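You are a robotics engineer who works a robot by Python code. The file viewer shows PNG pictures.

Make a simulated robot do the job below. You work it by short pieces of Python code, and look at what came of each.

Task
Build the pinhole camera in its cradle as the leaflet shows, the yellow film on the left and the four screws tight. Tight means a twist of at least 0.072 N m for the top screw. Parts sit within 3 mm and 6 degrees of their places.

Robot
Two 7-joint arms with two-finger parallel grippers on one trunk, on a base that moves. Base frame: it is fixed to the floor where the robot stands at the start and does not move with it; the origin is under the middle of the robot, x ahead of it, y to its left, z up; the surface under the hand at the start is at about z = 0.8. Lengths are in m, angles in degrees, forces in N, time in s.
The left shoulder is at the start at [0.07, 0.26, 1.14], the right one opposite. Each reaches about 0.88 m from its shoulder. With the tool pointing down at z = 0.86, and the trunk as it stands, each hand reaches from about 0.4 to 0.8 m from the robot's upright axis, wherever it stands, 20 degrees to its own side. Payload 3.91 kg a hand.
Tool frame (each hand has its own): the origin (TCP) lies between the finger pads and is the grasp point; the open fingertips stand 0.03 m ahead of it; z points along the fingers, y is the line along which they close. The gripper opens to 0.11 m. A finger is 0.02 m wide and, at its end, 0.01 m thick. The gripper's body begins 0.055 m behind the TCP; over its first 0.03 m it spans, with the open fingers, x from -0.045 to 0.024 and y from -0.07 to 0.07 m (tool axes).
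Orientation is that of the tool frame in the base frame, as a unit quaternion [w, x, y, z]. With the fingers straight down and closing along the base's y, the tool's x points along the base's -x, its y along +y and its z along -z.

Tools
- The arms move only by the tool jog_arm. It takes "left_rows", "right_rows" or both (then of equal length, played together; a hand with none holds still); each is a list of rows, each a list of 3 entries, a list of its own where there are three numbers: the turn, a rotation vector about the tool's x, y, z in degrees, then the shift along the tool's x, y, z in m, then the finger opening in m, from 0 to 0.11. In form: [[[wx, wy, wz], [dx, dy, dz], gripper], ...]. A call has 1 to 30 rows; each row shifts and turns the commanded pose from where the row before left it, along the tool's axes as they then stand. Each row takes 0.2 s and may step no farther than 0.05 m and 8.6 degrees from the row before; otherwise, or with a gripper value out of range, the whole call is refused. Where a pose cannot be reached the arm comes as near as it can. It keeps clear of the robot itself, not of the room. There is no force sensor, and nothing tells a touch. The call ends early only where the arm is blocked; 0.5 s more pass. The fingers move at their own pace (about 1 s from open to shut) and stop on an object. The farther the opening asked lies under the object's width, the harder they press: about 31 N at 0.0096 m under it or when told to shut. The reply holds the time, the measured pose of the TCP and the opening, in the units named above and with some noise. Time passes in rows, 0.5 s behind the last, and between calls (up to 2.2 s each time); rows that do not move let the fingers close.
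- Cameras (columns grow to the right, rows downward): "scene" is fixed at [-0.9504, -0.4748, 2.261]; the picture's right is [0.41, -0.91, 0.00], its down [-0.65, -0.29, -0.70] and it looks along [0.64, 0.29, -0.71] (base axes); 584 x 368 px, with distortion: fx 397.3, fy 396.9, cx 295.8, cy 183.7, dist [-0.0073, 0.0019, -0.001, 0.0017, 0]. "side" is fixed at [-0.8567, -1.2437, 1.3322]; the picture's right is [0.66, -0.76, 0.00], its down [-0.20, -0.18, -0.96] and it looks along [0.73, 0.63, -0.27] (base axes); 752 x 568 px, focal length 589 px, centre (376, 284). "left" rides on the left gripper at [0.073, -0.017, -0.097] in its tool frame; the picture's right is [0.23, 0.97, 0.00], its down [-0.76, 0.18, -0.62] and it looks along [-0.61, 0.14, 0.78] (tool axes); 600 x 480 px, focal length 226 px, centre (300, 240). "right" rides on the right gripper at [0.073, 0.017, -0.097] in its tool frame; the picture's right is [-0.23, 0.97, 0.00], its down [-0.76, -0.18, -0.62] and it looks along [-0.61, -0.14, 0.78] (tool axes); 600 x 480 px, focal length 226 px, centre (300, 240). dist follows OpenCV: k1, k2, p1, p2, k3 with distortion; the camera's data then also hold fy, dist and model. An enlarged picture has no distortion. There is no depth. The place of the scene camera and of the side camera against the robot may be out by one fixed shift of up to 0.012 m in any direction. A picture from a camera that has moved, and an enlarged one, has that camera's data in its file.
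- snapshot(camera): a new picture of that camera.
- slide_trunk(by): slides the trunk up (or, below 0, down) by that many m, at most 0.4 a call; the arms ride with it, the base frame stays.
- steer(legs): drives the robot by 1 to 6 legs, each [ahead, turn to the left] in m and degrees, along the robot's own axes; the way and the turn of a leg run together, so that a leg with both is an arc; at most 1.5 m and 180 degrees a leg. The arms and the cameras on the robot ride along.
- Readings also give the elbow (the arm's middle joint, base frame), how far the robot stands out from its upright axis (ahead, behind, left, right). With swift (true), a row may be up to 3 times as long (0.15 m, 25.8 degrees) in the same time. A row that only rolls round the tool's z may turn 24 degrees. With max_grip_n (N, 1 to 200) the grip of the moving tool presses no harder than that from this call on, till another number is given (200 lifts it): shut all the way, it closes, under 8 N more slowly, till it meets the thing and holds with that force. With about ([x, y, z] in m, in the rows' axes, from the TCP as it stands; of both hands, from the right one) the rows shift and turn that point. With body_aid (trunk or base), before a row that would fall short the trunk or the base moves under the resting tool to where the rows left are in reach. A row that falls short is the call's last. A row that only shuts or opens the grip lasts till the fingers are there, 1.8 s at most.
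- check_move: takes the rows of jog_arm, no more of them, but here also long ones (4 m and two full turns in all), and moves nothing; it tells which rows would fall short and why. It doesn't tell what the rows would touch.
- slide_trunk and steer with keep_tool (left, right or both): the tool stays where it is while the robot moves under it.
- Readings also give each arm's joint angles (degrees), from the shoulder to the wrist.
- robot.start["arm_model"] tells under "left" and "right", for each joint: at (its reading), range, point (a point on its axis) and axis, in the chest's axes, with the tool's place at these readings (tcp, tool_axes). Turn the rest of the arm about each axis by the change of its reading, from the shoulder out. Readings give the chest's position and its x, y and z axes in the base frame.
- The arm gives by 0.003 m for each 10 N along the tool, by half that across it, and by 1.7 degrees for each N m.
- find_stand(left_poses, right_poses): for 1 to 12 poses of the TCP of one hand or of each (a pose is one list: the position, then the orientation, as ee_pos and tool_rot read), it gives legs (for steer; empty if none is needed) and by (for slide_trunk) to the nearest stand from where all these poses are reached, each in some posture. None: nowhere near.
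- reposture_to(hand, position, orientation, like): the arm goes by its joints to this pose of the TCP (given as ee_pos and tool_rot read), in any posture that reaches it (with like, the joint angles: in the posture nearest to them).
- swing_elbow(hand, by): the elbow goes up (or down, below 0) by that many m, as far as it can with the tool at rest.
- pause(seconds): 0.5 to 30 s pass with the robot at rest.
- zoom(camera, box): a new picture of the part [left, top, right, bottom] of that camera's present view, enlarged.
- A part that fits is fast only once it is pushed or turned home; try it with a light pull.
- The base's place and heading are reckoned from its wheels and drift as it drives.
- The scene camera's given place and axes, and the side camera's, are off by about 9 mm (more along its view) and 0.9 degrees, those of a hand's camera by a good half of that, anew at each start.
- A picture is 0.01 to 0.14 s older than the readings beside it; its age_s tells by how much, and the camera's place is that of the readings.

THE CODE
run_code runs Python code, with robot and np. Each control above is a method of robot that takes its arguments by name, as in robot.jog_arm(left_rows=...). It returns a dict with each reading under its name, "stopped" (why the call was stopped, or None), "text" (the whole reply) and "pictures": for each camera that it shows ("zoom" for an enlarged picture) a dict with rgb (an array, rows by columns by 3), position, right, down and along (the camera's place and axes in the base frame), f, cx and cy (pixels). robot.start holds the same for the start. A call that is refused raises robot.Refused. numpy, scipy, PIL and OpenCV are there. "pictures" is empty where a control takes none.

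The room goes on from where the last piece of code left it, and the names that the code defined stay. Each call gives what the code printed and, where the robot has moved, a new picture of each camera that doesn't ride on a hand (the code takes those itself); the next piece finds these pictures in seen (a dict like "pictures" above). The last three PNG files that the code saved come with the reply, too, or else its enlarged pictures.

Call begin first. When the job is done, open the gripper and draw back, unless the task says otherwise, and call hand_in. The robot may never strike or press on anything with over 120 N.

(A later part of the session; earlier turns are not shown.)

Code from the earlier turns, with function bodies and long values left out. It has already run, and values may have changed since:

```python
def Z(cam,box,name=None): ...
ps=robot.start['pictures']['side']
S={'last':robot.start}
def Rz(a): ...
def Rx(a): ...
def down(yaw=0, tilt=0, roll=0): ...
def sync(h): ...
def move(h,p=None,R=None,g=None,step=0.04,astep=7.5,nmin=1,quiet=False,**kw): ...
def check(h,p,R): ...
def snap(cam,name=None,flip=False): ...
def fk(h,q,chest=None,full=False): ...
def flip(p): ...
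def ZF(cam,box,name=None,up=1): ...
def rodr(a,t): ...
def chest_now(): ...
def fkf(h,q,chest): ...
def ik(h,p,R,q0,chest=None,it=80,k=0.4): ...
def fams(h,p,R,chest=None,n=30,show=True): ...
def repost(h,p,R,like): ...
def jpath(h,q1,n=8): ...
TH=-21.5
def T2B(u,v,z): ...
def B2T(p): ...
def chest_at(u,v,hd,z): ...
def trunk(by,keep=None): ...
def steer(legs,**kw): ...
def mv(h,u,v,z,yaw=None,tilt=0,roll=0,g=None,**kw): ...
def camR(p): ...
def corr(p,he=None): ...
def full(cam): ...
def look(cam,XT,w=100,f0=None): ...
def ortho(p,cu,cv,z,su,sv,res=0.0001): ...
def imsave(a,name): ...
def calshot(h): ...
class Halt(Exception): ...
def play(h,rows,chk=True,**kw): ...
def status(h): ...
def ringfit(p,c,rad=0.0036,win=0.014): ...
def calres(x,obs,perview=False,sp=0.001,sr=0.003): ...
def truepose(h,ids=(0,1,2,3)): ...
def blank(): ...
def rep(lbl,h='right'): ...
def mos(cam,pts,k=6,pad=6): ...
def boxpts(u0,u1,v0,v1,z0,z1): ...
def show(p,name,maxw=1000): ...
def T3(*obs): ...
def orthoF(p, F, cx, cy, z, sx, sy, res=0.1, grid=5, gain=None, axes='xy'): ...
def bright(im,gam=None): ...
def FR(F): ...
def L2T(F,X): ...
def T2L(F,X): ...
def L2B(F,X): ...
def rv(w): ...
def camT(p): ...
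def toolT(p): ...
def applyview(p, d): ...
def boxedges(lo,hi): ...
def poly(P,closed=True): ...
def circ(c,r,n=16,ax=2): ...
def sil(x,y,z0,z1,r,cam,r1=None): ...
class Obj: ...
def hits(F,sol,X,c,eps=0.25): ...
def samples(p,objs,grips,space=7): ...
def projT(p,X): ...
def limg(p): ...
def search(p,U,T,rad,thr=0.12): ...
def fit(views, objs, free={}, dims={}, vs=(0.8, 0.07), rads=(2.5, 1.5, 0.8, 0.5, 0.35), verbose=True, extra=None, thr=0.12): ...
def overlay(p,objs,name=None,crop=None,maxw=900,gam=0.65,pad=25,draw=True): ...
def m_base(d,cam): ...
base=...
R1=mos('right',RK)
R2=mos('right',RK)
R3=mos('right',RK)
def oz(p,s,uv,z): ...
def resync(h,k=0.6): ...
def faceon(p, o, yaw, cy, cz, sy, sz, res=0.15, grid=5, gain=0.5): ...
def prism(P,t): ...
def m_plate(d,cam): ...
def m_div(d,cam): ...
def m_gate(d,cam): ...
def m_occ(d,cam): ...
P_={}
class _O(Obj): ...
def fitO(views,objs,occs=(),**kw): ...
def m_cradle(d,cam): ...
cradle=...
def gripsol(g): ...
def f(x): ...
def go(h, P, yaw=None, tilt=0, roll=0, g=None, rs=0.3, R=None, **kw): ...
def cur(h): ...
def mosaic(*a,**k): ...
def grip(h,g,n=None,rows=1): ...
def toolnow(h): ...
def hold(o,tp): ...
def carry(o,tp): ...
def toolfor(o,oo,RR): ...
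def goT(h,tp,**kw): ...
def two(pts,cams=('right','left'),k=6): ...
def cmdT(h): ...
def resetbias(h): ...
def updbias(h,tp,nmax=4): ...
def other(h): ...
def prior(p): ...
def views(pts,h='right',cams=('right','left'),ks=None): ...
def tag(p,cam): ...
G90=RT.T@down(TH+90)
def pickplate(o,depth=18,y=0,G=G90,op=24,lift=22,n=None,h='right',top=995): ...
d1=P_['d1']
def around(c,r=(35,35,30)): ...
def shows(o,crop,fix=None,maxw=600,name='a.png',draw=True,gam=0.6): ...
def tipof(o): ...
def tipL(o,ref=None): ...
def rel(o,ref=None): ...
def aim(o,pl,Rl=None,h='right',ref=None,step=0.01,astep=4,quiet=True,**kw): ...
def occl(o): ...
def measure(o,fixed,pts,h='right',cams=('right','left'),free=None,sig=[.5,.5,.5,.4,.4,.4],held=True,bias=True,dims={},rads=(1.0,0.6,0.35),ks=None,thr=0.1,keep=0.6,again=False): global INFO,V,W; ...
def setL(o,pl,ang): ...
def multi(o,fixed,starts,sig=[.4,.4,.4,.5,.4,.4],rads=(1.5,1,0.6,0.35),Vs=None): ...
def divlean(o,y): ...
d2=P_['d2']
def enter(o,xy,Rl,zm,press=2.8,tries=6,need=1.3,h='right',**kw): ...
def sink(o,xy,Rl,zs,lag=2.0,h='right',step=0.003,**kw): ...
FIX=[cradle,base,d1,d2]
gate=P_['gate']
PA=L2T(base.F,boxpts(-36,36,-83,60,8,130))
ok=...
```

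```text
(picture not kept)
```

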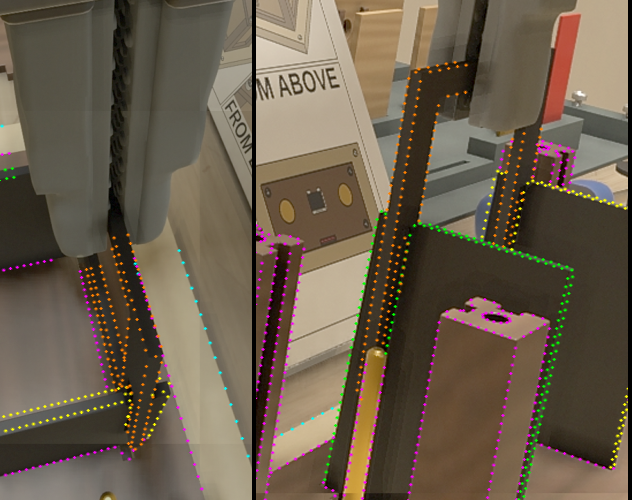

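```python
ok=sink(gate,(16.9,-1.0),0,(36,))
setL(d1,(0,33,5.6),(0,0,90)); setL(d2,(0,-33,5.7),(0,0,90))
if ok: ok=sink(gate,(17,0),0,(30,20))
if ok: ok=enter(gate,(17,0),0,16)
if ok: ok=sink(gate,(17,0),0,(9,3))
print(ok)
```

```text
gate @[17.25 -0.32 36.1 ] [-0.1 -0.2  0.2] | 143/174 146/168 loc 626/786 743/892  slip [ 0.   0.  -0.1] [ 0.  0. -0.] dev [-0.   0.9  0.2]
gate @[16.56  0.59 30.21] [-0.1 -0.2  0.2] | 146/160 116/121 loc 628/755 745/880  slip [ 0. -0. -0.] [ 0.  0. -0.] dev [-0.8  0.7  0.2]
gate @[17.45 -0.39 19.76] [-0.  -0.1  0.3] | 122/153 92/111 loc 598/703 734/884  slip [-0.  -0.1 -0.1] [ 0.1 -0.   0. ] dev [ 0.4 -0.4 -0.2]
gate @[17.18  0.77 15.36] [ 0.2 -0.1  0.3] | 107/119 83/98 loc 585/708 752/880  slip [-0.   0.1  0. ] [ 0.1 -0.   0.1] dev [-0.1  0.7  2.2]
gate @[17.2   0.98 15.28] [ 0.4 -0.2  0.4] | 111/117 89/98 loc 598/719 746/877  slip [-0.   0.1  0. ] [0. 0. 0.] dev [0.1 0.9 2.1]
gate @[16.93  0.7  14.96] [ 0.7 -0.2 -0.1] | 99/116 80/100 loc 599/724 757/875  slip [-0.   0.   0.1] [ 0.2  0.1 -0. ] dev [-0.1  1.   1.6]
gate @[17.01 -0.32 13.86] [ 0.3 -0.1 -0. ] | 99/117 73/80 loc 609/711 732/873  slip [-0.   0.1 -0.1] [ 0.1 -0.   0. ] dev [0.1 0.7 0.7]
    base @[-0.08  0.13  7.58] [-0.  -0.   0.3]
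gate @[17.14 -0.32 10.06] [ 0.2 -0.1 -0.1] | 102/112 85/90 loc 544/704 724/872  slip [ 0. -0.  0.] [-0.1  0.  -0. ] dev [ 0.  -0.5  1. ]
gate @[17.31  0.57  5.54] [-0.  -0.3 -0.1] | 92/104 78/80 loc 615/710 737/865  slip [ 0.   0.  -0.1] [-0.  -0.1  0. ] dev [-0.1  0.7  2.6]
False
at 249 s; pictures: scene, side, z.png
```

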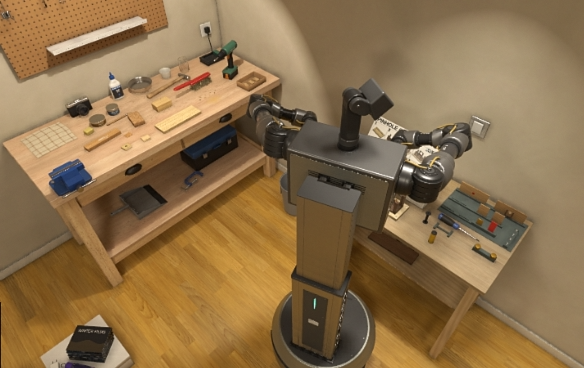

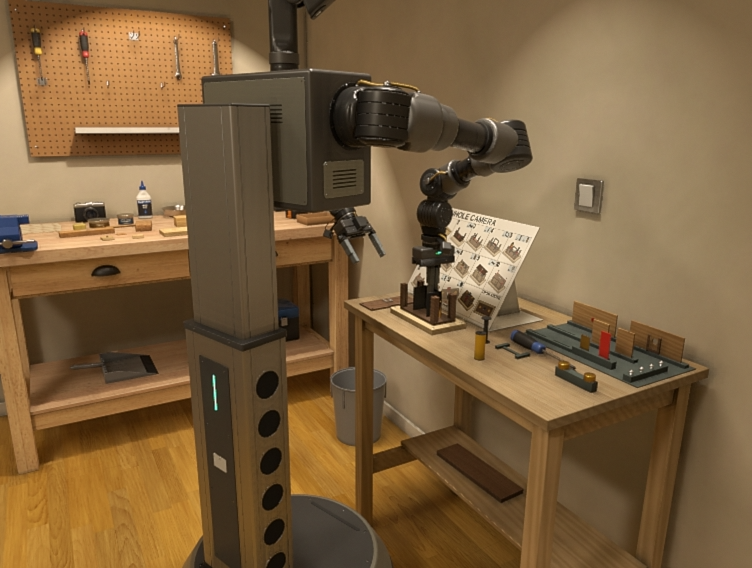

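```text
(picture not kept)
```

```python
aim(gate,(17,0,5.6),0)
grip('right',16)
go('right',cur('right')+[0,0,50],step=0.012,rs=0,quiet=True)
measure(gate,FIX,PA,held=False,rads=(1.5,1,.6,.35)); gate.inbase=True; FIX=[cradle,base,d1,d2,gate]
shows(gate,L2T(base.F,boxpts(-30,30,-45,45,14,86)),fix=[occl(base),d1,d2],maxw=450,name='b.png')
go('right',(500,-220,975),90,g=70,quiet=True)
go('right',(495,-440,965),90)
SB=boxpts(0.42,0.56,-0.48,-0.34,0.80,0.875)
S1=mos('right',SB)
go('right',(500,-410,965),180); S2=mos('right',SB)
go('right',(500,-370,965),255); S3=mos('right',SB)
print(show(S1,'a.png',700),show(S2,'c.png',700))
```

```text
right opening 16.0
gate @[17.22  0.47  5.56] [ 0.  -0.  -0.1] | 163/191 120/122 loc 648/839 756/905 
r T [ 496.3 -439.9  962.8] err [ 1.3  0.1 -2.2] rot [-0.    0.   -0.01] g 69.3 J [89, 64, -119, 133, -68, -20, 86]
r T [ 500.6 -411.7  965. ] err [ 0.6 -1.7  0. ] rot [-0.36  0.05  0.3 ] g 69.3 J [88, 58, -118, 131, -68, -20, 1]
r T [ 499.9 -369.9  965.3] err [-0.1  0.1  0.3] rot [-0.17  0.15  0.09] g 69.3 J [87, 51, -117, 130, -68, -20, -67]
0.4861111111111111 0.3888888888888889
at 261 s; pictures: scene, side, z.png, a.png, c.png
```

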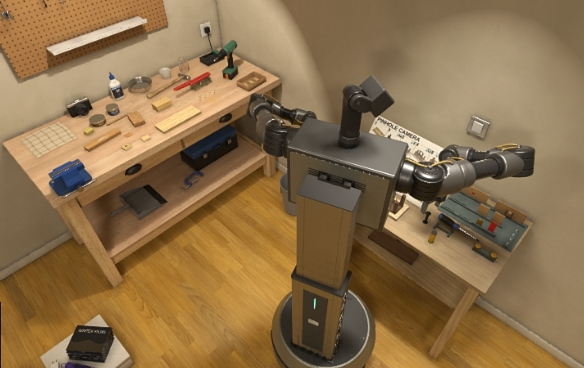

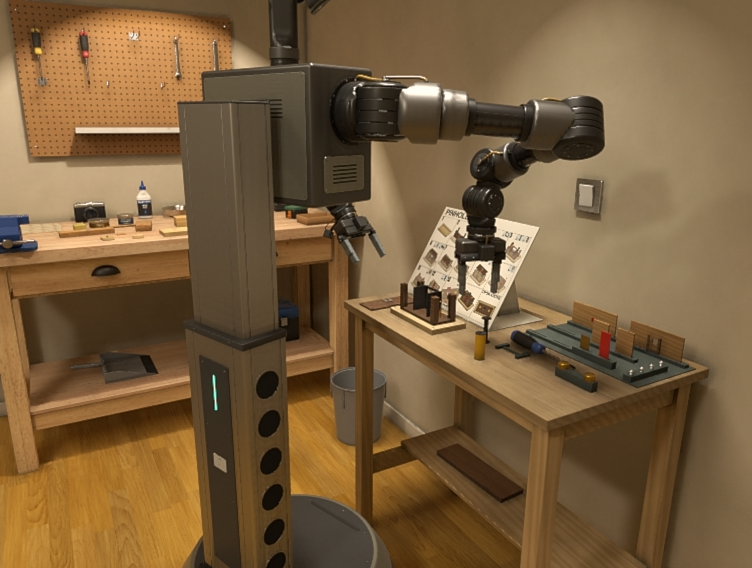

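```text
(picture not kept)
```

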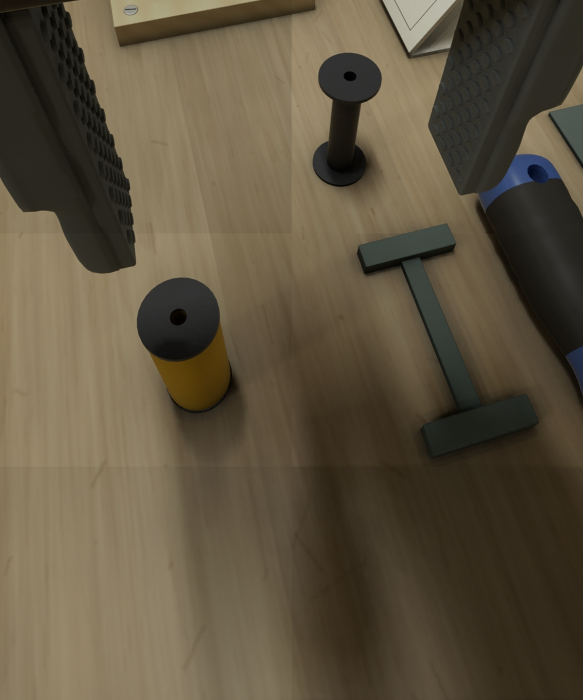

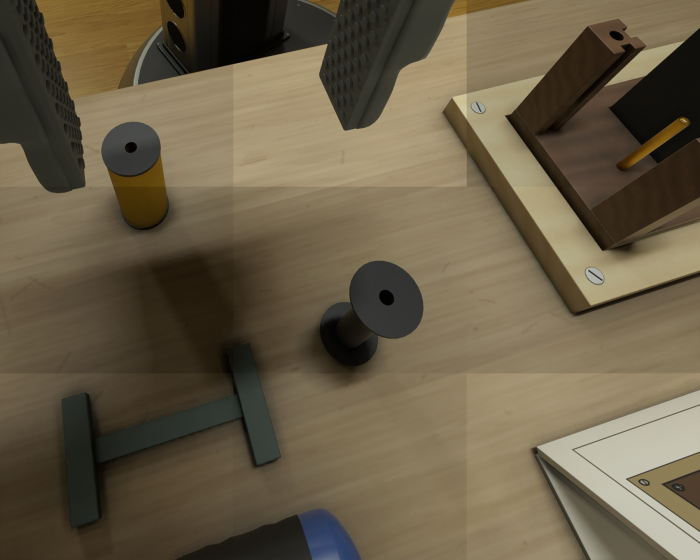

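```python
print(S['last']['robot x, y, heading'],S['last']['chest position'])
py_=T3((S1,.48611,(178,317)),(S2,.38889,(131,147))); pb_=T3((S1,.48611,(350,76)),(S2,.38889,(386,298))); print(py_,pb_)
def m_spool(d,cam):
    H,rf,tf,rb=d['H'],d['rf'],d['tf'],d['rb']
    E=circ((0,0,H),rf,24)+circ((0,0,H),d['rh'],12)+circ((0,0,0),rf,24)+circ((0,0,tf),rf,24)+circ((0,0,H-tf),rf,24)+sil(0,0,tf+1,H-tf-1,rb,cam)
    return E,[(0,0,0,tf,rf-0.1),(0,0,H-tf,H,rf-0.1),(0,0,0,H,rb)]
m_spool.viewdep=True
yel=Obj('yel',m_spool,dict(H=py_[0][2]-800,rf=12.5,tf=1.5,rb=12,rh=2.6),(*py_[0][:2],800),0)
blk=Obj('blk',m_spool,dict(H=py_[0][2]-800,rf=12.5,tf=1.5,rb=5.5,rh=2.6),(*pb_[0][:2],800),0)
SV,I=fit([S1,S2,S3],[yel,blk,cradle,occl(base)],{'yel':[1,1,0.02,0,0,0],'blk':[1,1,0.02,0,0,0]},{(n,k):0.5 for n in('yel','blk') for k in yel.d})
imsave(np.hstack([overlay(SV[1],[yel,blk],crop=L2T(o.F,boxpts(-12,12,-12,12,0,63)),maxw=350)[:330] for o in(yel,)]),'a.png')
```

```text
[-0.0268, -0.2068, 0.2] [-0.0266, -0.2086, 1.3487]
(array([ 463.1, -435.8,  863.4]), [0.31, 0.31]) (array([ 541.9, -356.5,  863.4]), [0.66, 0.66])
 inl 0:yel 155/173 0:blk 111/128 0:cradle 10/10 1:yel 138/145 1:blk 179/212 1:cradle 94/149 2:yel 117/125 2:blk 186/191 2:cradle 8/17
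 view 0 [ 0.85 -0.37 -1.29 -0.    0.01 -0.07]
 view 1 [-0.54 -0.36 -1.37 -0.01 -0.02  0.04]
 view 2 [ 0.66  0.62  1.07  0.   -0.   -0.02]
  yel o=[ 463.93 -436.44  800.  ] ang=[0. 0. 0.] sd [0.18 0.24 0.02 0.   0.   0.  ]
  blk o=[ 541.97 -357.79  800.  ] ang=[0. 0. 0.] sd [0.13 0.15 0.02 0.   0.   0.  ]
  yel.H=63.53(0.17), yel.rf=12.46(0.03), yel.tf=1.71(0.14), yel.rb=11.90(0.03), yel.rh=2.51(0.06), blk.H=63.66(0.17), blk.rf=12.44(0.03), blk.tf=0.08(0.11), blk.rb=5.89(0.05), blk.rh=2.60(0.50)
at 261 s; pictures: a.png
```

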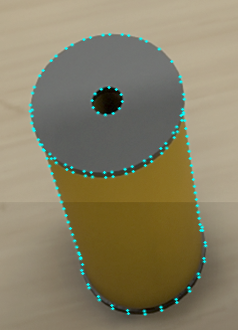

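```python
for o in(yel,blk): o.d.update(H=63.6,rf=12.5,tf=1.5,rh=2.55); o.R=Rz(1.9)
def pickup(o,P,Rt,op,n=None,top=None,h='right',lift=15,pre=30):
    P=np.array(P,float); up=-Rt[:,2]
    goT(h,(np.r_[(P+up*pre)[:2],max(cur(h)[2],P[2]+pre)],Rt),g=op,quiet=True)
    goT(h,(P+up*pre,Rt),quiet=True,rs=0.4); goT(h,(P,Rt),step=0.012,rs=0)
    grip(h,0,n,rows=3); hold(o,(P,Rt))
    goT(h,(P+up*lift,Rt),step=0.006,rs=0,quiet=True)
    if top: goT(h,(np.r_[(P+up*lift)[:2],top],Rt),step=0.03)
    carry(o,toolnow(h)); resetbias(h)
go('right',(480,-420,965),170,quiet=True); go('right',(470,-436,950),92,quiet=True)
pickup(yel,yel.o+[0,0,63.6+30-14],yel.R@G90,46,n=15,top=990)
go('right',(505,-250,995),quiet=True)
aim(yel,(6,53.5,100),0,step=0.04,astep=7.5); resync('right',.5)
aim(yel,(6,53.5,72),0)
PA=L2T(base.F,boxpts(-36,36,-60,83,8,130))
SG=[.8,.8,.8,1,1,0]
measure(yel,FIX,PA,sig=SG,rads=(1.5,1,0.6,0.35))
aim(yel,(6,53.5,65),0); measure(yel,FIX,PA,sig=SG)
shows(yel,L2T(base.F,boxpts(-10,22,38,70,40,130)),maxw=500)
```

```text
r T [ 464.3 -436.9  878.6] err [ 0.4 -0.5 -1. ] rot [-0.16 -0.03  0.06] g 46.5 J [73, 60, -122, 126, -54, -32, 77]
right opening 23.7
r T [ 462.8 -437.5  990.8] err [-1.2 -1.1  0.8] rot [-0.16 -0.03  0.06] g 23.7 J [90, 64, -118, 142, -72, -21, 94]
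yel @[ 5.76 53.43 73.6 ] [-0.5  1.2 -0. ] | 92/114 76/110 loc 343/436 790/930  slip [-1.3  0.5  1.2] [-0.5  1.2 -0. ] dev [ 1.1 -0.5  0.4]
yel @[ 5.42 53.22 65.4 ] [0.6 0.2 0. ] | 87/114 72/103 loc 352/452 769/920  slip [-0.1  0.1 -0. ] [ 0.1  0.2 -0. ] dev [-0.4 -1.1  0.4]
at 280 s; pictures: scene, side, z.png, a.png
```

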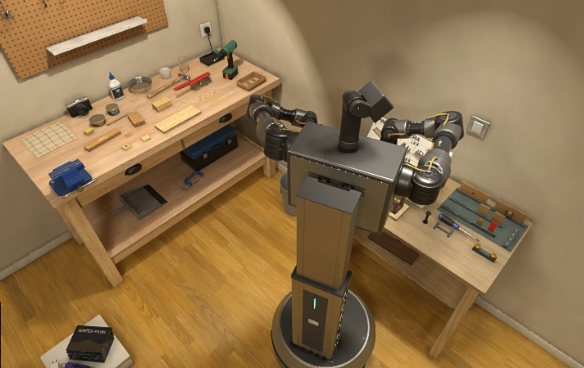

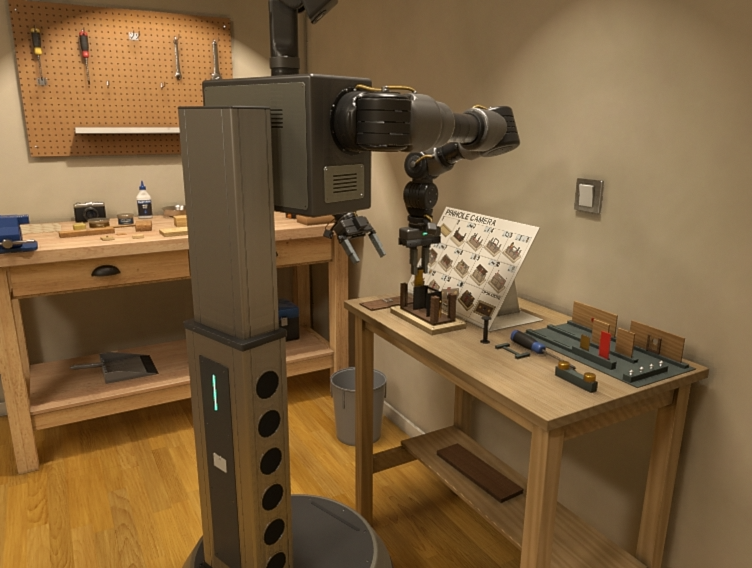

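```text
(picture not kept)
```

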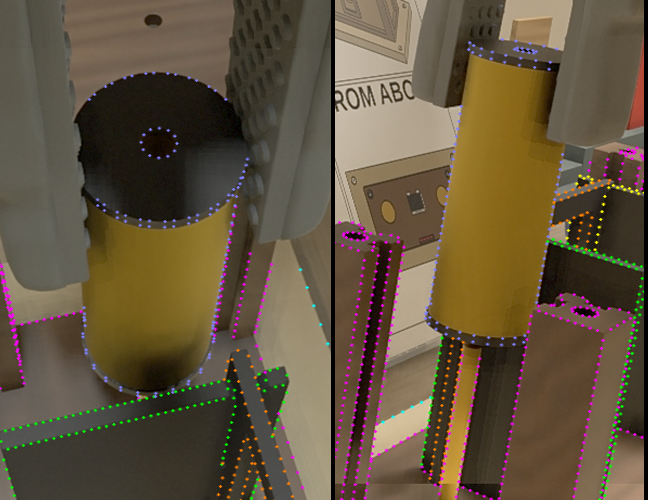

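```python
ok=enter(yel,(6,53.5),0,60,press=4,need=2.5,sig=SG)
if ok: ok=sink(yel,(6,53.5),0,(48,34,22,15),sig=SG,step=0.005)
print(ok,tipL(yel))
if tipL(yel)[2]<17.5:
    grip('right',31)
    go('right',cur('right')+[0,0,50],step=0.012,rs=0,quiet=True)
    measure(yel,FIX,PA,held=False,sig=SG,rads=(1.5,1,.6,.35)); yel.inbase=True; FIX.append(yel)
shows(yel,L2T(base.F,boxpts(-10,22,38,70,10,100)),maxw=400)
```

```text
yel @[ 6.   53.62 55.62] [0.2 0.1 0.1] | 83/104 71/110 loc 324/431 754/899  slip [-0.  -0.1  0.1] [ 0.  0. -0.] dev [ 0.1 -0.1 -0.5]
yel @[ 6.43 53.73 48.31] [0.1 0.  0.1] | 80/98 80/112 loc 326/408 746/889  slip [-0.  -0.1  0.1] [-0.1  0.   0. ] dev [0.4 0.2 0.2]
yel @[ 5.74 54.12 33.44] [ 0.   0.1 -0.1] | 61/86 86/109 loc 318/381 684/836  slip [-0.2 -0.  -0. ] [-0.   0.1 -0. ] dev [-0.2  0.7 -0.6]
yel @[ 6.13 54.05 21.57] [0.  0.2 0. ] | 63/72 84/114 loc 320/363 692/829  slip [-0.  -0.1  0.1] [-0.  0. -0.] dev [ 0.4  0.6 -0.5]
yel @[ 6.2  53.87 16.51] [-0.1  0.1 -0. ] | 53/69 73/110 loc 342/379 710/826  slip [ 0.1 -0.1  0.1] [-0.1 -0.1 -0. ] dev [0.3 0.7 1.5]
True [ 6.1952 53.8698 16.5137]
right opening 30.8
yel @[ 6.27 53.68 16.51] [-0.2  0.  -0. ] | 55/72 101/137 loc 385/476 722/851
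at 287 s; pictures: scene, side, z.png, a.png
```

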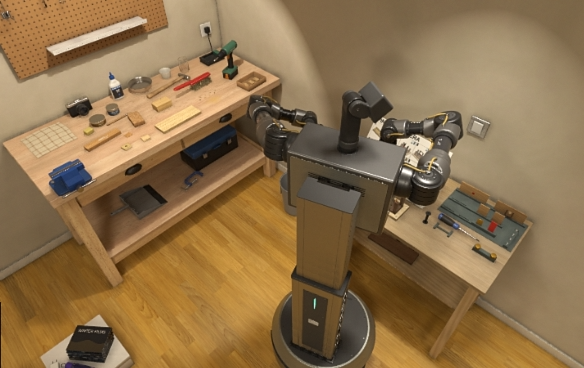

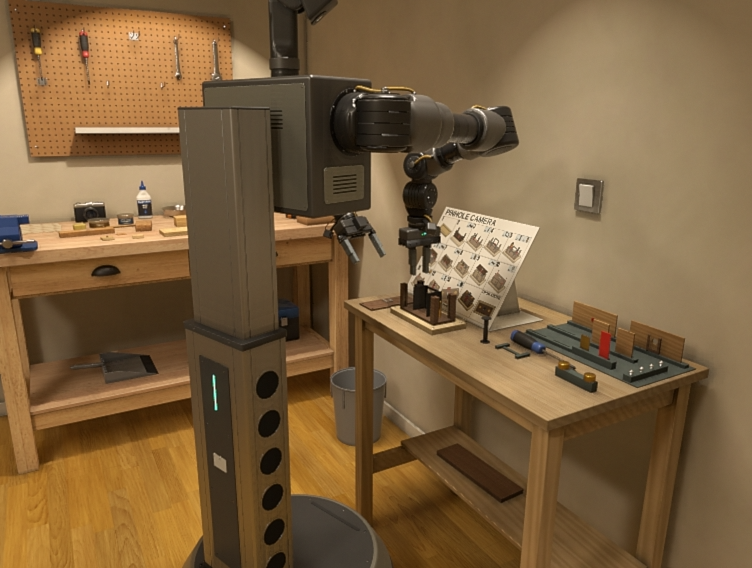

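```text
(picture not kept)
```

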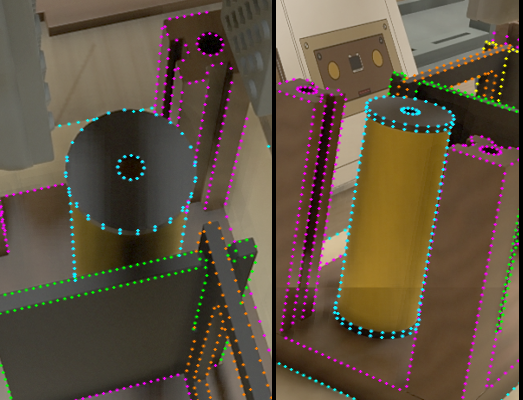

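```python
go('right',(505,-130,975),quiet=True)
go('right',(535,-350,965),92,g=46,quiet=True)
pickup(blk,blk.o+[0,0,63.6+30-13],blk.R@G90,46,n=15,top=990)
aim(blk,(6,-53.5,100),0,step=0.03,astep=7.5); resync('right',.5)
aim(blk,(6,-53.5,74),0)
PA=L2T(base.F,boxpts(-36,36,-83,40,8,135))
measure(blk,FIX,PA,sig=[.8,.8,.8,2,1,0],rads=(2,1.5,1,0.6,0.35),keep=0.5)
aim(blk,(6,-53.5,66),0); measure(blk,FIX,PA,sig=SG,keep=0.5)
shows(blk,L2T(base.F,boxpts(-10,22,-70,-38,40,130)),maxw=500)
```

```text
r T [ 541.9 -356.   880. ] err [-0.1  1.8 -0.6] rot [0.16 0.03 0.06] g 45.9 J [81, 46, -121, 113, -57, -20, 82]
right opening 22.5
r T [ 542.8 -356.5  990.9] err [0.8 1.3 0.9] rot [0.16 0.03 0.06] g 22.5 J [98, 50, -119, 127, -68, -9, 94]
blk @[  5.99 -53.65  74.54] [-0.3  1.4  0.1] | 85/121 70/83 loc 407/552 697/790  slip [-1.8 -0.6  1.2] [-0.4  1.3  0. ] dev [ 2.   0.2 -0.7]
blk @[  5.46 -53.3   66.58] [-0.2  0.3  0. ] | 90/121 53/72 loc 418/541 708/794  slip [-0.1 -0.1  0.2] [ 0.1  0.3 -0. ] dev [-0.5  0.6  0.4]
at 301 s; pictures: scene, side, z.png, a.png
```

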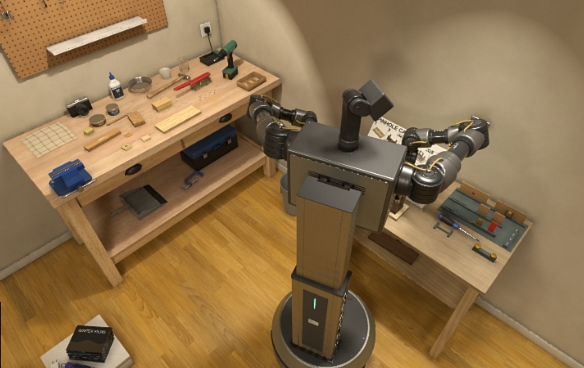

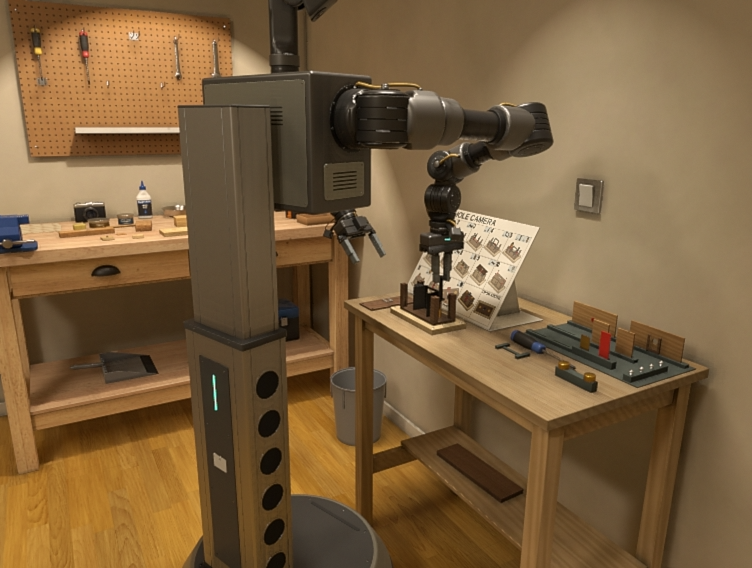

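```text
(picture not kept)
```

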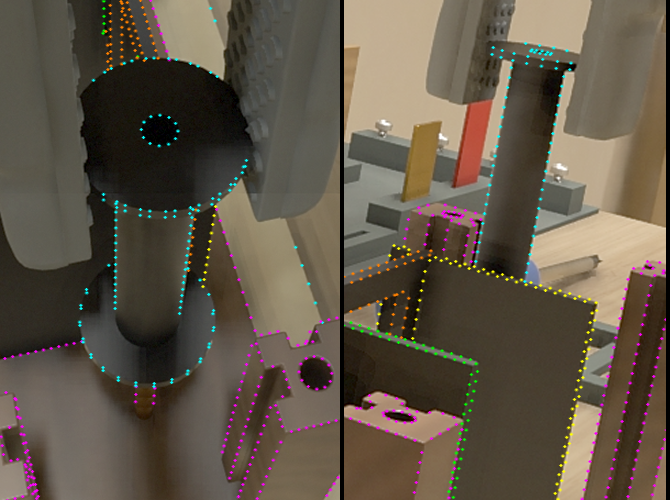

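```python
ok=enter(blk,(6,-53.5),0,60,press=4,need=2.5,sig=SG,keep=0.5)
if ok: ok=sink(blk,(6,-53.5),0,(48,34,22,15),sig=SG,step=0.005,keep=0.5)
print(ok,tipL(blk))
if tipL(blk)[2]<17.5:
    grip('right',31)
    go('right',cur('right')+[0,0,50],step=0.012,rs=0,quiet=True)
    measure(blk,FIX,PA,held=False,sig=SG,rads=(1.5,1,.6,.35)); blk.inbase=True; FIX.append(blk)
shows(blk,L2T(base.F,boxpts(-10,22,-70,-38,10,100)),maxw=400)
```

```text
blk @[  5.6  -53.09  56.49] [-0.   0.   0.3] | 98/121 45/63 loc 393/526 686/797  slip [-0.  -0.  -0.1] [-0.   0.1 -0. ] dev [-1.   0.4  0.6]
    base @[-0.29  0.68  7.58] [-0.   0.   0.1]
blk @[  5.58 -52.5   48.06] [-0.2 -0.1 -0.2] | 87/121 47/57 loc 402/539 699/796  slip [-0.1 -0.  -0.1] [-0.1  0.1 -0. ] dev [-0.8  1.2  0.2]
blk @[  5.25 -53.19  34.95] [-0.4  0.2 -0.1] | 80/121 33/44 loc 460/574 686/765  slip [-0.2 -0.3  0.1] [-0.2  0.2 -0. ] dev [-0.7  0.9  0.8]
blk @[  5.65 -53.07  22.48] [-0.3 -0.1 -0.1] | 91/121 21/31 loc 474/593 646/761  slip [-0.  -0.2 -0. ] [-0.3  0.  -0. ] dev [-0.8  0.6  0.5]
blk @[  5.83 -53.9   16.58] [-0.6 -0.2 -0. ] | 96/122 15/16 loc 489/605 661/761  slip [-0.1 -0.3  0.1] [-0.3  0.  -0. ] dev [-0.4  0.4  1.5]
True [  5.8298 -53.8981  16.5823]
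right opening 30.5
blk @[  5.73 -53.61  16.44] [-0.2  0.1 -0.1] | 77/103 28/31 loc 428/542 681/801
at 308 s; pictures: scene, side, z.png, a.png
```

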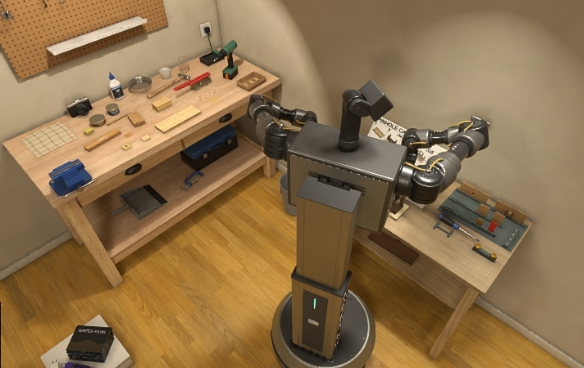

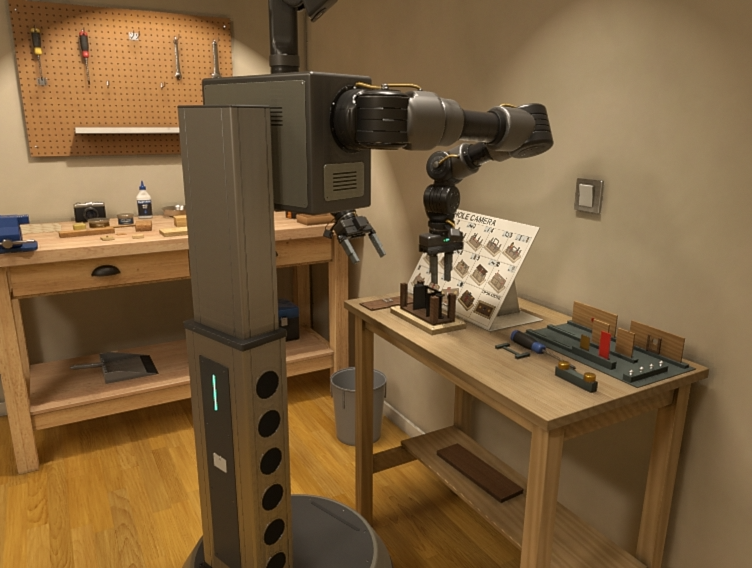

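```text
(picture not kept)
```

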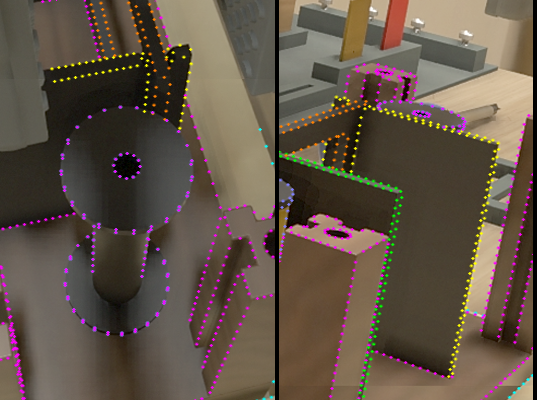

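```python
for k in('s1','s2','back','front'): P_[k].d['H']=67.8; P_[k].tip=(0,0,-67.8)
s1=P_['s1']; s2_=P_['s2']
go('right',(510,-220,985),quiet=True)
go('right',(570,-420,985),92,quiet=True)
go('right',(740,-515,975),92,quiet=True)
pickplate(s1,depth=13,n=200,top=990)
go('right',(560,-400,995),110,quiet=True)
go('right',(505,-220,1000),170,quiet=True)
aim(s1,(0,75,108),90,step=0.04,astep=7.5); resync('right',.5)
aim(s1,(0,75,94),90)
PA=L2T(base.F,boxpts(-36,36,0,83,40,150))
measure(s1,FIX,PA,sig=[1,1,1,.5,.5,.5],rads=(1.5,1,0.6,0.35),dims={('s1','H'):0.5}); print(s1.d)
aim(s1,(0,75,88),90); measure(s1,FIX,PA)
shows(s1,L2T(base.F,boxpts(-36,36,67,83,70,140)),maxw=550)
```

```text
r T [ 757.8 -519.9  886.9] err [-0.6  0.5 -0.2] rot [-0.28 -0.2  -0.15] g 23.8 J [79, 48, -118, 56, -55, 12, 34]
right opening 2.9
r T [ 756.5 -520.1  989.7] err [-1.8  0.2 -0.3] rot [-0.22 -0.11 -0.15] g 2.9 J [92, 54, -115, 67, -68, 10, 35]
s1 @[ 0.12 76.09 95.  ] [ 0.   0.  90.2] | 64/82 114/155 loc 364/455 726/863  slip [ 0.1 -0.   0.7] [-0.   0.1 -0.1] dev [0.1 1.1 0.3]
{'t': 4, 'w': 45, 'H': np.float64(67.58628198818509)}
s1 @[ 0.62 74.29 87.7 ] [-0.1  0.1 90.1] | 63/83 116/159 loc 365/455 735/860  slip [ 0.2  0.  -0.1] [-0.  -0.  -0.1] dev [ 0.3 -0.6 -0.2]
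at 326 s; pictures: scene, side, z.png, a.png
```

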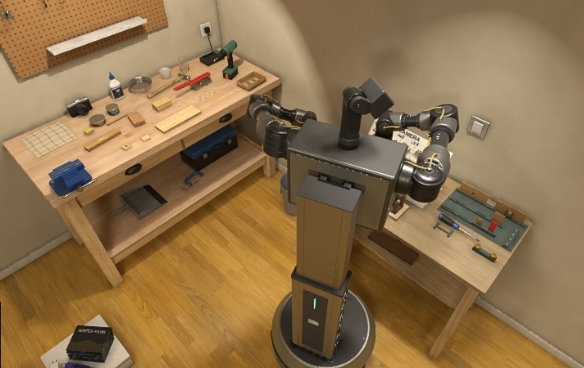

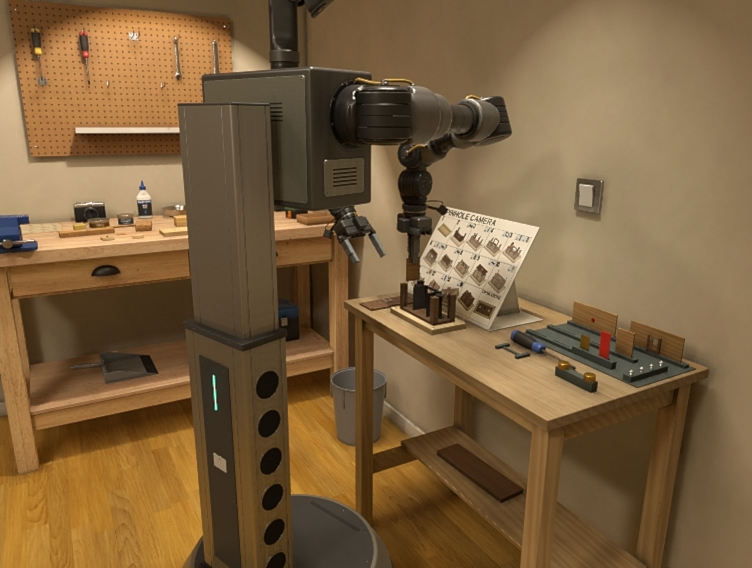

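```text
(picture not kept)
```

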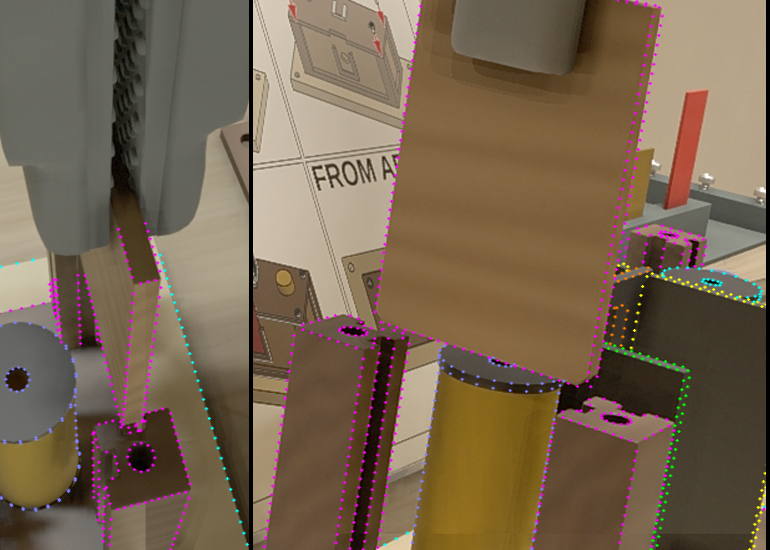

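```python
for k in('s1','s2','back','front'): P_[k].d['H']=67.6; P_[k].tip=(0,0,-67.6)
def letgo(o,xy,yaw,zf,g=14,lift=25,h='right',**kw):
    grip(h,g); S['last']=robot.pause(seconds=0.5)
    go(h,cur(h)+[0,0,lift],step=0.012,rs=0,quiet=True)
    setL(o,(*xy,zf),(0,0,yaw)); measure(o,FIX,PA,held=False,rads=(1.5,1,.6,.35),**kw)
ok=enter(s1,(0,75),90,84,press=3.2,need=2.0)
if ok: ok=sink(s1,(0,75),90,(74,60,44,29),step=0.005)
print(ok)
if ok:
    letgo(s1,(0,75),90,16); s1.inbase=True; FIX.append(s1)
shows(s1,L2T(base.F,boxpts(-36,36,67,83,10,100)),maxw=450)
```

```text
s1 @[ 0.04 73.76 84.05] [-0.2  0.2 90. ] | 61/83 121/159 loc 370/446 695/853  slip [-0.   0.  -0.1] [-0.1  0.  -0. ] dev [-0.2 -1.   3.3]
s1 @[ 0.03 73.8  84.03] [-0.3  0.3 90. ] | 63/83 124/158 loc 369/446 694/853  slip [-0.  0. -0.] [-0.1 -0.  -0. ] dev [-0.3 -1.8  3.2]
s1 @[ 0.04 73.82 83.97] [-0.2  0.8 90. ] | 67/83 121/160 loc 372/464 684/855  slip [ 0.1 -0.2  0.2] [-0.3 -0.  -0. ] dev [-0.3 -1.9  3. ]
s1 @[ 0.03 73.83 83.98] [-0.2  0.9 90. ] | 66/83 120/158 loc 379/462 688/855  slip [0. 0. 0.] [-0.1  0.  -0. ] dev [-0.1 -1.9  3.1]
s1 @[ 0.03 73.87 83.98] [-0.2  0.9 90. ] | 67/83 120/159 loc 378/460 672/855  slip [-0.  0.  0.] [-0. -0. -0.] dev [-0.1 -1.8  3.2]
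s1 @[ 0.01 73.95 84.  ] [-0.2  0.8 90. ] | 69/83 120/158 loc 363/460 675/855  slip [0. 0. 0.] [ 0.  0. -0.] dev [-0.1 -1.8  3.2]
False
at 328 s; pictures: scene, side, z.png, a.png
```

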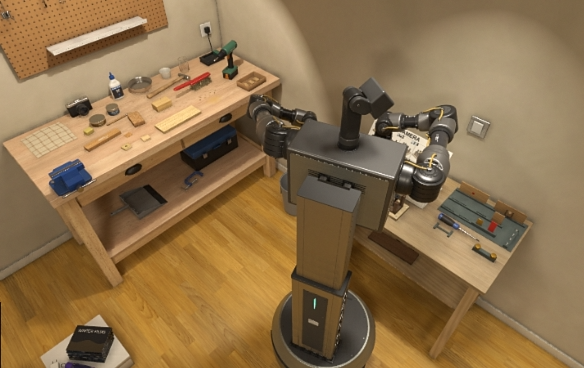

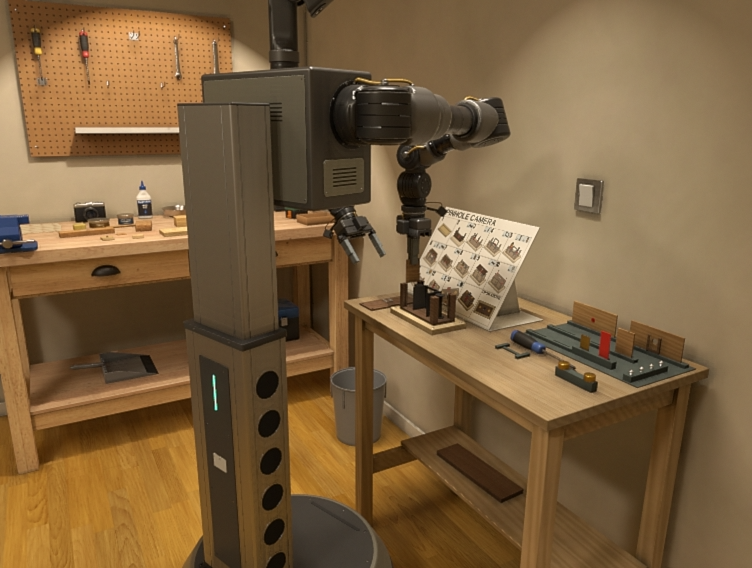

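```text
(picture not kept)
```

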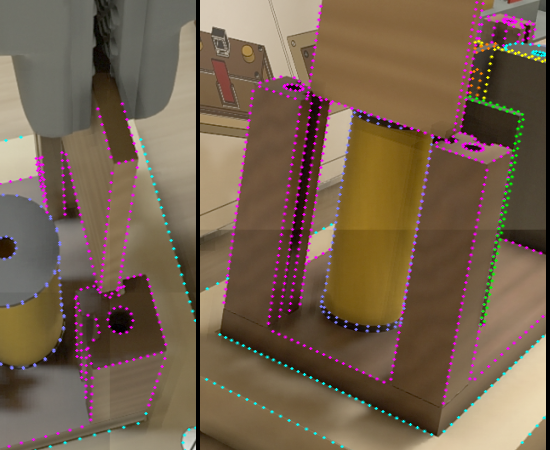

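```python
def enter(o,xy,Rl,zm,press=2.8,tries=6,need=1.3,h='right',up=0.8,**kw):
    off=np.zeros(2); xy=np.array(xy,float)
    for i in range(tries):
        if i or tipL(o)[2]<zm+0.3: aim(o,np.r_[xy+off,zm+up],Rl,h=h,step=0.004)
        aim(o,np.r_[xy+off,zm-press],Rl,h=h,step=0.0015); measure(o,FIX,PA,bias=False,h=h,**kw)
        t=tipL(o)
        if t[2]<zm-need: return True
        off=np.clip(off-0.4*(t[:2]-xy),-1.5,1.5)
    return False
ok=enter(s1,(0,75.2),90,84,press=3.2,need=2.0)
if ok: ok=sink(s1,(0,75),90,(74,60,44,29),step=0.005)
print(ok)
if ok:
    letgo(s1,(0,75),90,16); s1.inbase=True; FIX.append(s1)
shows(s1,L2T(base.F,boxpts(-36,36,67,83,10,100)),maxw=450)
```

```text
s1 @[ 0.26 74.88 81.23] [ 0.1  0.  89.9] | 65/81 137/152 loc 372/453 714/849  slip [-0.1  0.1 -0.1] [ 0.3 -0.  -0. ] dev [ 0.6 -0.4  0.6]
s1 @[ 0.57 74.72 74.8 ] [ 0.2 -0.2 89.8] | 62/74 125/141 loc 375/455 715/842  slip [ 0.  -0.   0.1] [ 0.1 -0.  -0. ] dev [ 0.9 -0.4  0.7]
s1 @[-0.08 74.99 59.96] [ 0.3 -0.2 89.9] | 59/63 104/115 loc 381/460 702/818  slip [ 0.1 -0.1  0.4] [ 0.1  0.1 -0. ] dev [ 0.4 -1.  -0.4]
    base @[-0.46  0.02  7.56] [-0.  0. -0.]
s1 @[ 0.33 74.76 44.75] [ 0.1  0.1 89.8] | 49/49 78/85 loc 404/503 684/796  slip [ 0.  -0.   0.2] [0.  0.1 0.1] dev [ 0.4 -0.6  0.6]
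    base @[-0.42 -0.65  7.56] [-0.  0.  0.]
s1 @[ 0.11 74.82 29.88] [ 0.1 -0.1 89.8] | 34/34 52/60 loc 537/701 671/781  slip [ 0.1  0.  -0.1] [-0.  0. -0.] dev [ 0.2 -0.4  0.9]
True
right opening 13.9
s1 @[-0.22 74.98 15.93] [ 0. -0. 90.] | 75/81 61/72 loc 449/546 684/780
at 337 s; pictures: scene, side, z.png, a.png
```

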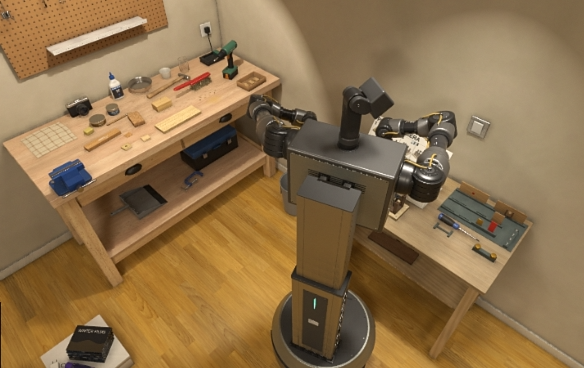

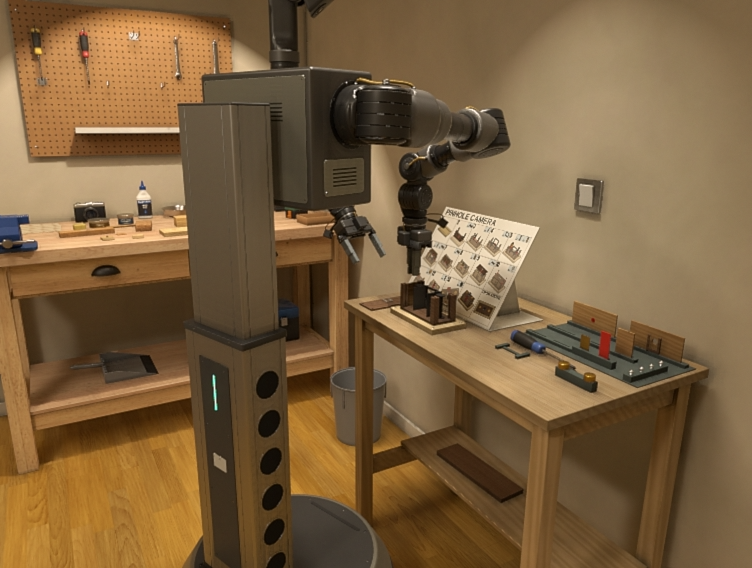

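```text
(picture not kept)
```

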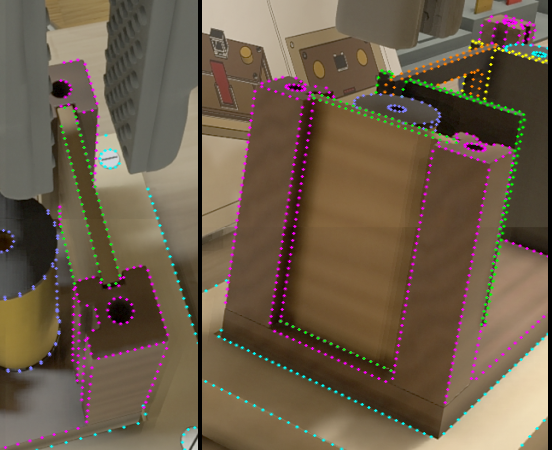

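```python
go('right',(505,-150,985),quiet=True)
go('right',(505,-220,985),170,quiet=True)
go('right',(570,-420,985),100,quiet=True)
go('right',(740,-585,975),92,quiet=True)
pickplate(s2_,depth=13,top=990)
go('right',(560,-400,995),110,quiet=True)
go('right',(505,-260,1000),170,quiet=True)
aim(s2_,(0,-75,108),90,step=0.04,astep=7.5); resync('right',.5)
aim(s2_,(0,-75,94),90)
PA=L2T(base.F,boxpts(-36,36,-83,0,40,150))
measure(s2_,FIX,PA,sig=[1,1,1,.5,.5,.5],rads=(1.5,1,0.6,0.35))
aim(s2_,(0,-75,88),90); measure(s2_,FIX,PA)
ok=enter(s2_,(0,-75),90,84,press=3.2,need=2.0)
if ok: ok=sink(s2_,(0,-75),90,(72,50,29),step=0.005)
print(ok)
if ok:
    letgo(s2_,(0,-75),90,16); s2_.inbase=True; FIX.append(s2_)
shows(s2_,L2T(base.F,boxpts(-36,36,-83,-67,10,100)),maxw=450)
```

```text
r T [ 759.5 -591.8  887.4] err [-0.9 -1.2  0.4] rot [-0.11  0.19  0.12] g 24.0 J [78, 52, -118, 48, -56, 18, 23]
right opening 3.2
r T [ 759.9 -592.4  990.4] err [-0.4 -1.8  0.4] rot [-0.04 -0.13 -0.04] g 3.2 J [92, 58, -116, 58, -70, 13, 22]
s2 @[ -1.04 -75.84  94.24] [ 0.4  0.4 89.6] | 67/81 105/121 loc 608/778 511/571  slip [-0.4  0.   0.7] [-0.1  0.3 -0.2] dev [-0.1 -0.1 -0.5]
s2 @[ -0.13 -75.3   88.35] [-0.   0.  90.1] | 69/81 106/121 loc 616/768 522/572  slip [0.  0.  0.2] [-0.  0. -0.] dev [-0.2 -0.3  0.1]
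s2 @[  0.42 -74.74  81.14] [-0.3 -0.2 90. ] | 70/78 97/115 loc 619/765 508/563  slip [-0.  -0.   0.2] [-0. -0. -0.] dev [ 0.1 -0.   0.2]
s2 @[  1.63 -75.73  71.57] [-0.2 -0.3 90. ] | 64/67 43/87 loc 272/781 515/560  slip [-0.1  0.  -0.3] [-0.   0.   0.1] dev [ 1.9 -1.1 -0.1] (POOR)
s2 @[  0.45 -74.81  49.94] [-0.4 -0.3 89.7] | 52/52 49/58 loc 670/811 520/558  slip [-0.   0.  -0.2] [ 0.  -0.1 -0. ] dev [ 0.6 -0.2  0.1]
    base @[ 0.45 -0.63  7.57] [-0.   0.   0.2]
s2 @[  0.24 -74.74  29.86] [ 0.  -0.6 90.1] | 31/31 27/32 loc 715/831 509/557  slip [ 0.  -0.   0.1] [-0.1  0.  -0. ] dev [ 0.3 -0.3  0.8]
    base @[ 0.42 -0.37  7.57] [-0.   0.   0.3]
True
right opening 14.0
s2 @[ -0.14 -75.11  15.95] [ 0.1  0.  90.1] | 62/65 36/41 loc 692/823 524/558
at 363 s; pictures: scene, side, z.png, a.png
```

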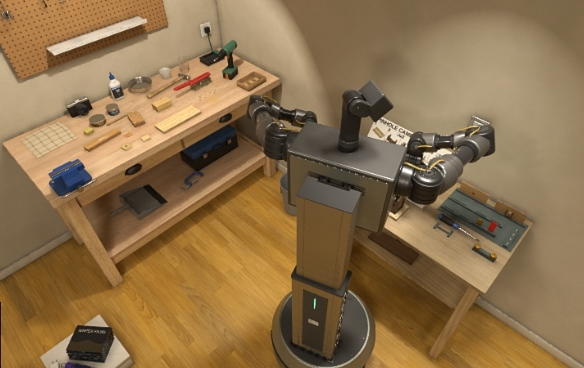

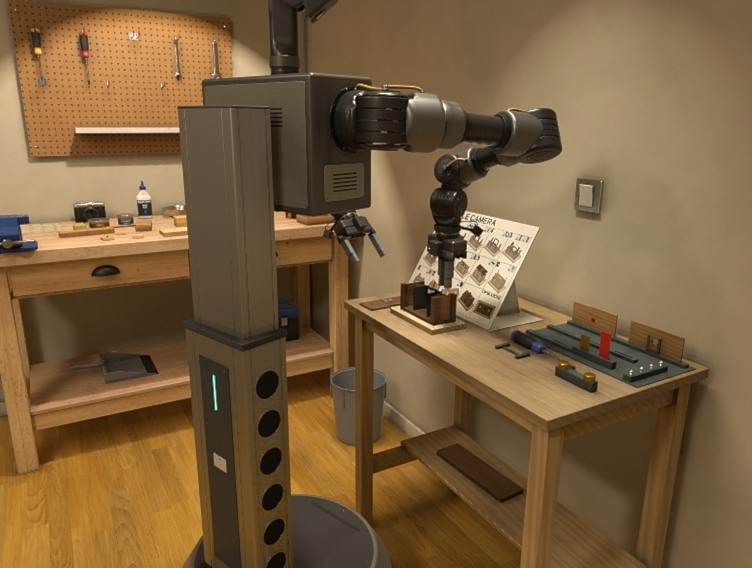

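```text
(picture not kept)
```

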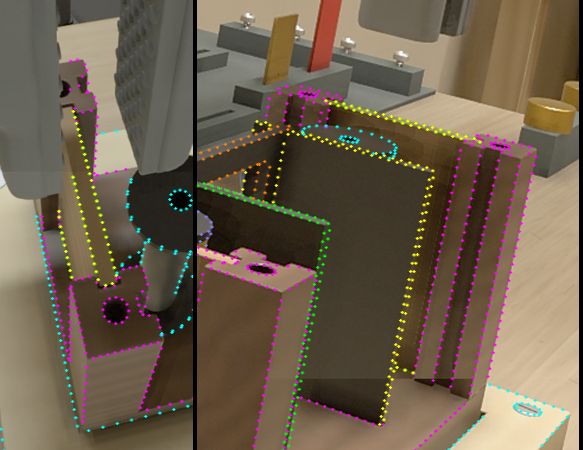

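```python
psc=robot.start['pictures']['scene']
print('switch',T3((ps,1,(587,195)),(psc,1,(478,126))))
print('skirting foot',oz(R1,1400/3000,(1170,378),0),oz(R2,.5,(545,1160),0),'table back edge',oz(R2,.5,(910,953),800),oz(R3,.5,(20,1190),800))
for P in [(831,-433,887),(831,-433,990),(836,-614,887),(836,-614,960)]:
    for dz in (0,-0.07,-0.12):
        c=chest_now(); q,e,m=ik('right',T2B(*P)/1000,down(TH+92),S['last']['right_joint angles'],(c[0]+[0,0,dz],c[1]),it=50); print(P,dz,q.round(0),round(e,4),round(m))
print(S['last']['chest position'])
```

```text
switch (array([ 914.7, -319.6, 1143.2]), [11.41, 11.41])
skirting foot [  909.2 -1453.5     0. ] [ 906.2 -855.1    0. ] table back edge [ 892.4 -716.   800. ] [ 882.1 -364.8  800. ]
(831, -433, 887) 0 [  76.   22. -146.   20.  -44.   47.   45.] 0.0 1
(831, -433, 887) -0.07 [  85.   28. -131.   29.  -62.   34.   31.] 0.0 16
(831, -433, 887) -0.12 [  92.   30. -129.   36.  -67.   31.   31.] 0.0 17
(831, -433, 990) 0 [  90.   30. -129.   34.  -66.   32.   31.] 0.0 18
(831, -433, 990) -0.07 [  99.   31. -132.   40.  -70.   33.   32.] 0.0 14
(831, -433, 990) -0.12 [ 105.   31. -136.   41.  -73.   37.   31.] 0.0 11
(836, -614, 887) 0 [  76.   41. -147.   23.   13.   58.   83.] 0.1551 0
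(836, -614, 887) -0.07 [  79.   36. -147.   13.  -34.   64.   39.] 0.0816 0
(836, -614, 887) -0.12 [  87.   37. -147.   18.  -48.   61.   28.] 0.0737 0
(836, -614, 960) 0 [  79.   36. -147.   13.  -36.   63.   38.] 0.0804 0
(836, -614, 960) -0.07 [  91.   37. -147.   20.  -52.   61.   25.] 0.0786 0
(836, -614, 960) -0.12 [  98.   37. -147.   23.  -58.   62.   20.] 0.1086 0
[-0.0274, -0.2087, 1.3317]
at 363 s; pictures: none, as the robot has not moved
```

```python
back=P_['back']
go('right',(520,-240,985),quiet=True)
go('right',(600,-400,985),120,quiet=True)
go('right',(720,-450,975),92,quiet=True)
trunk(-0.07,keep='both'); status('left'); status('right')
go('right',(790,-436,950),92,g=20,quiet=True)
go('right',(831,-433.3,935),91.6)
Z('side',[540,200,660,340],'a.png');
```

```text
chest [-0.0263, -0.2086, 1.2707]
l T [421.8  72.2 960.9] err [1.4 1.7 1.2] rot [ 0.08 -0.01  0.17] g 110.1 J [78, 45, -96, 118, -43, 0, 68]
r T [ 718.9 -451.5  973.3] err [-0.8 -1.  -1.6] rot [ 0.11  0.02 -0.07] g 14.0 J [98, 55, -110, 85, -76, 6, 50]
r T [ 831.9 -432.7  934.5] err [ 0.9  0.6 -0.5] rot [-0.06 -0.1  -0.05] g 19.8 J [90, 30, -126, 33, -69, 30, 29]
at 372 s; pictures: scene, side, a.png
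```

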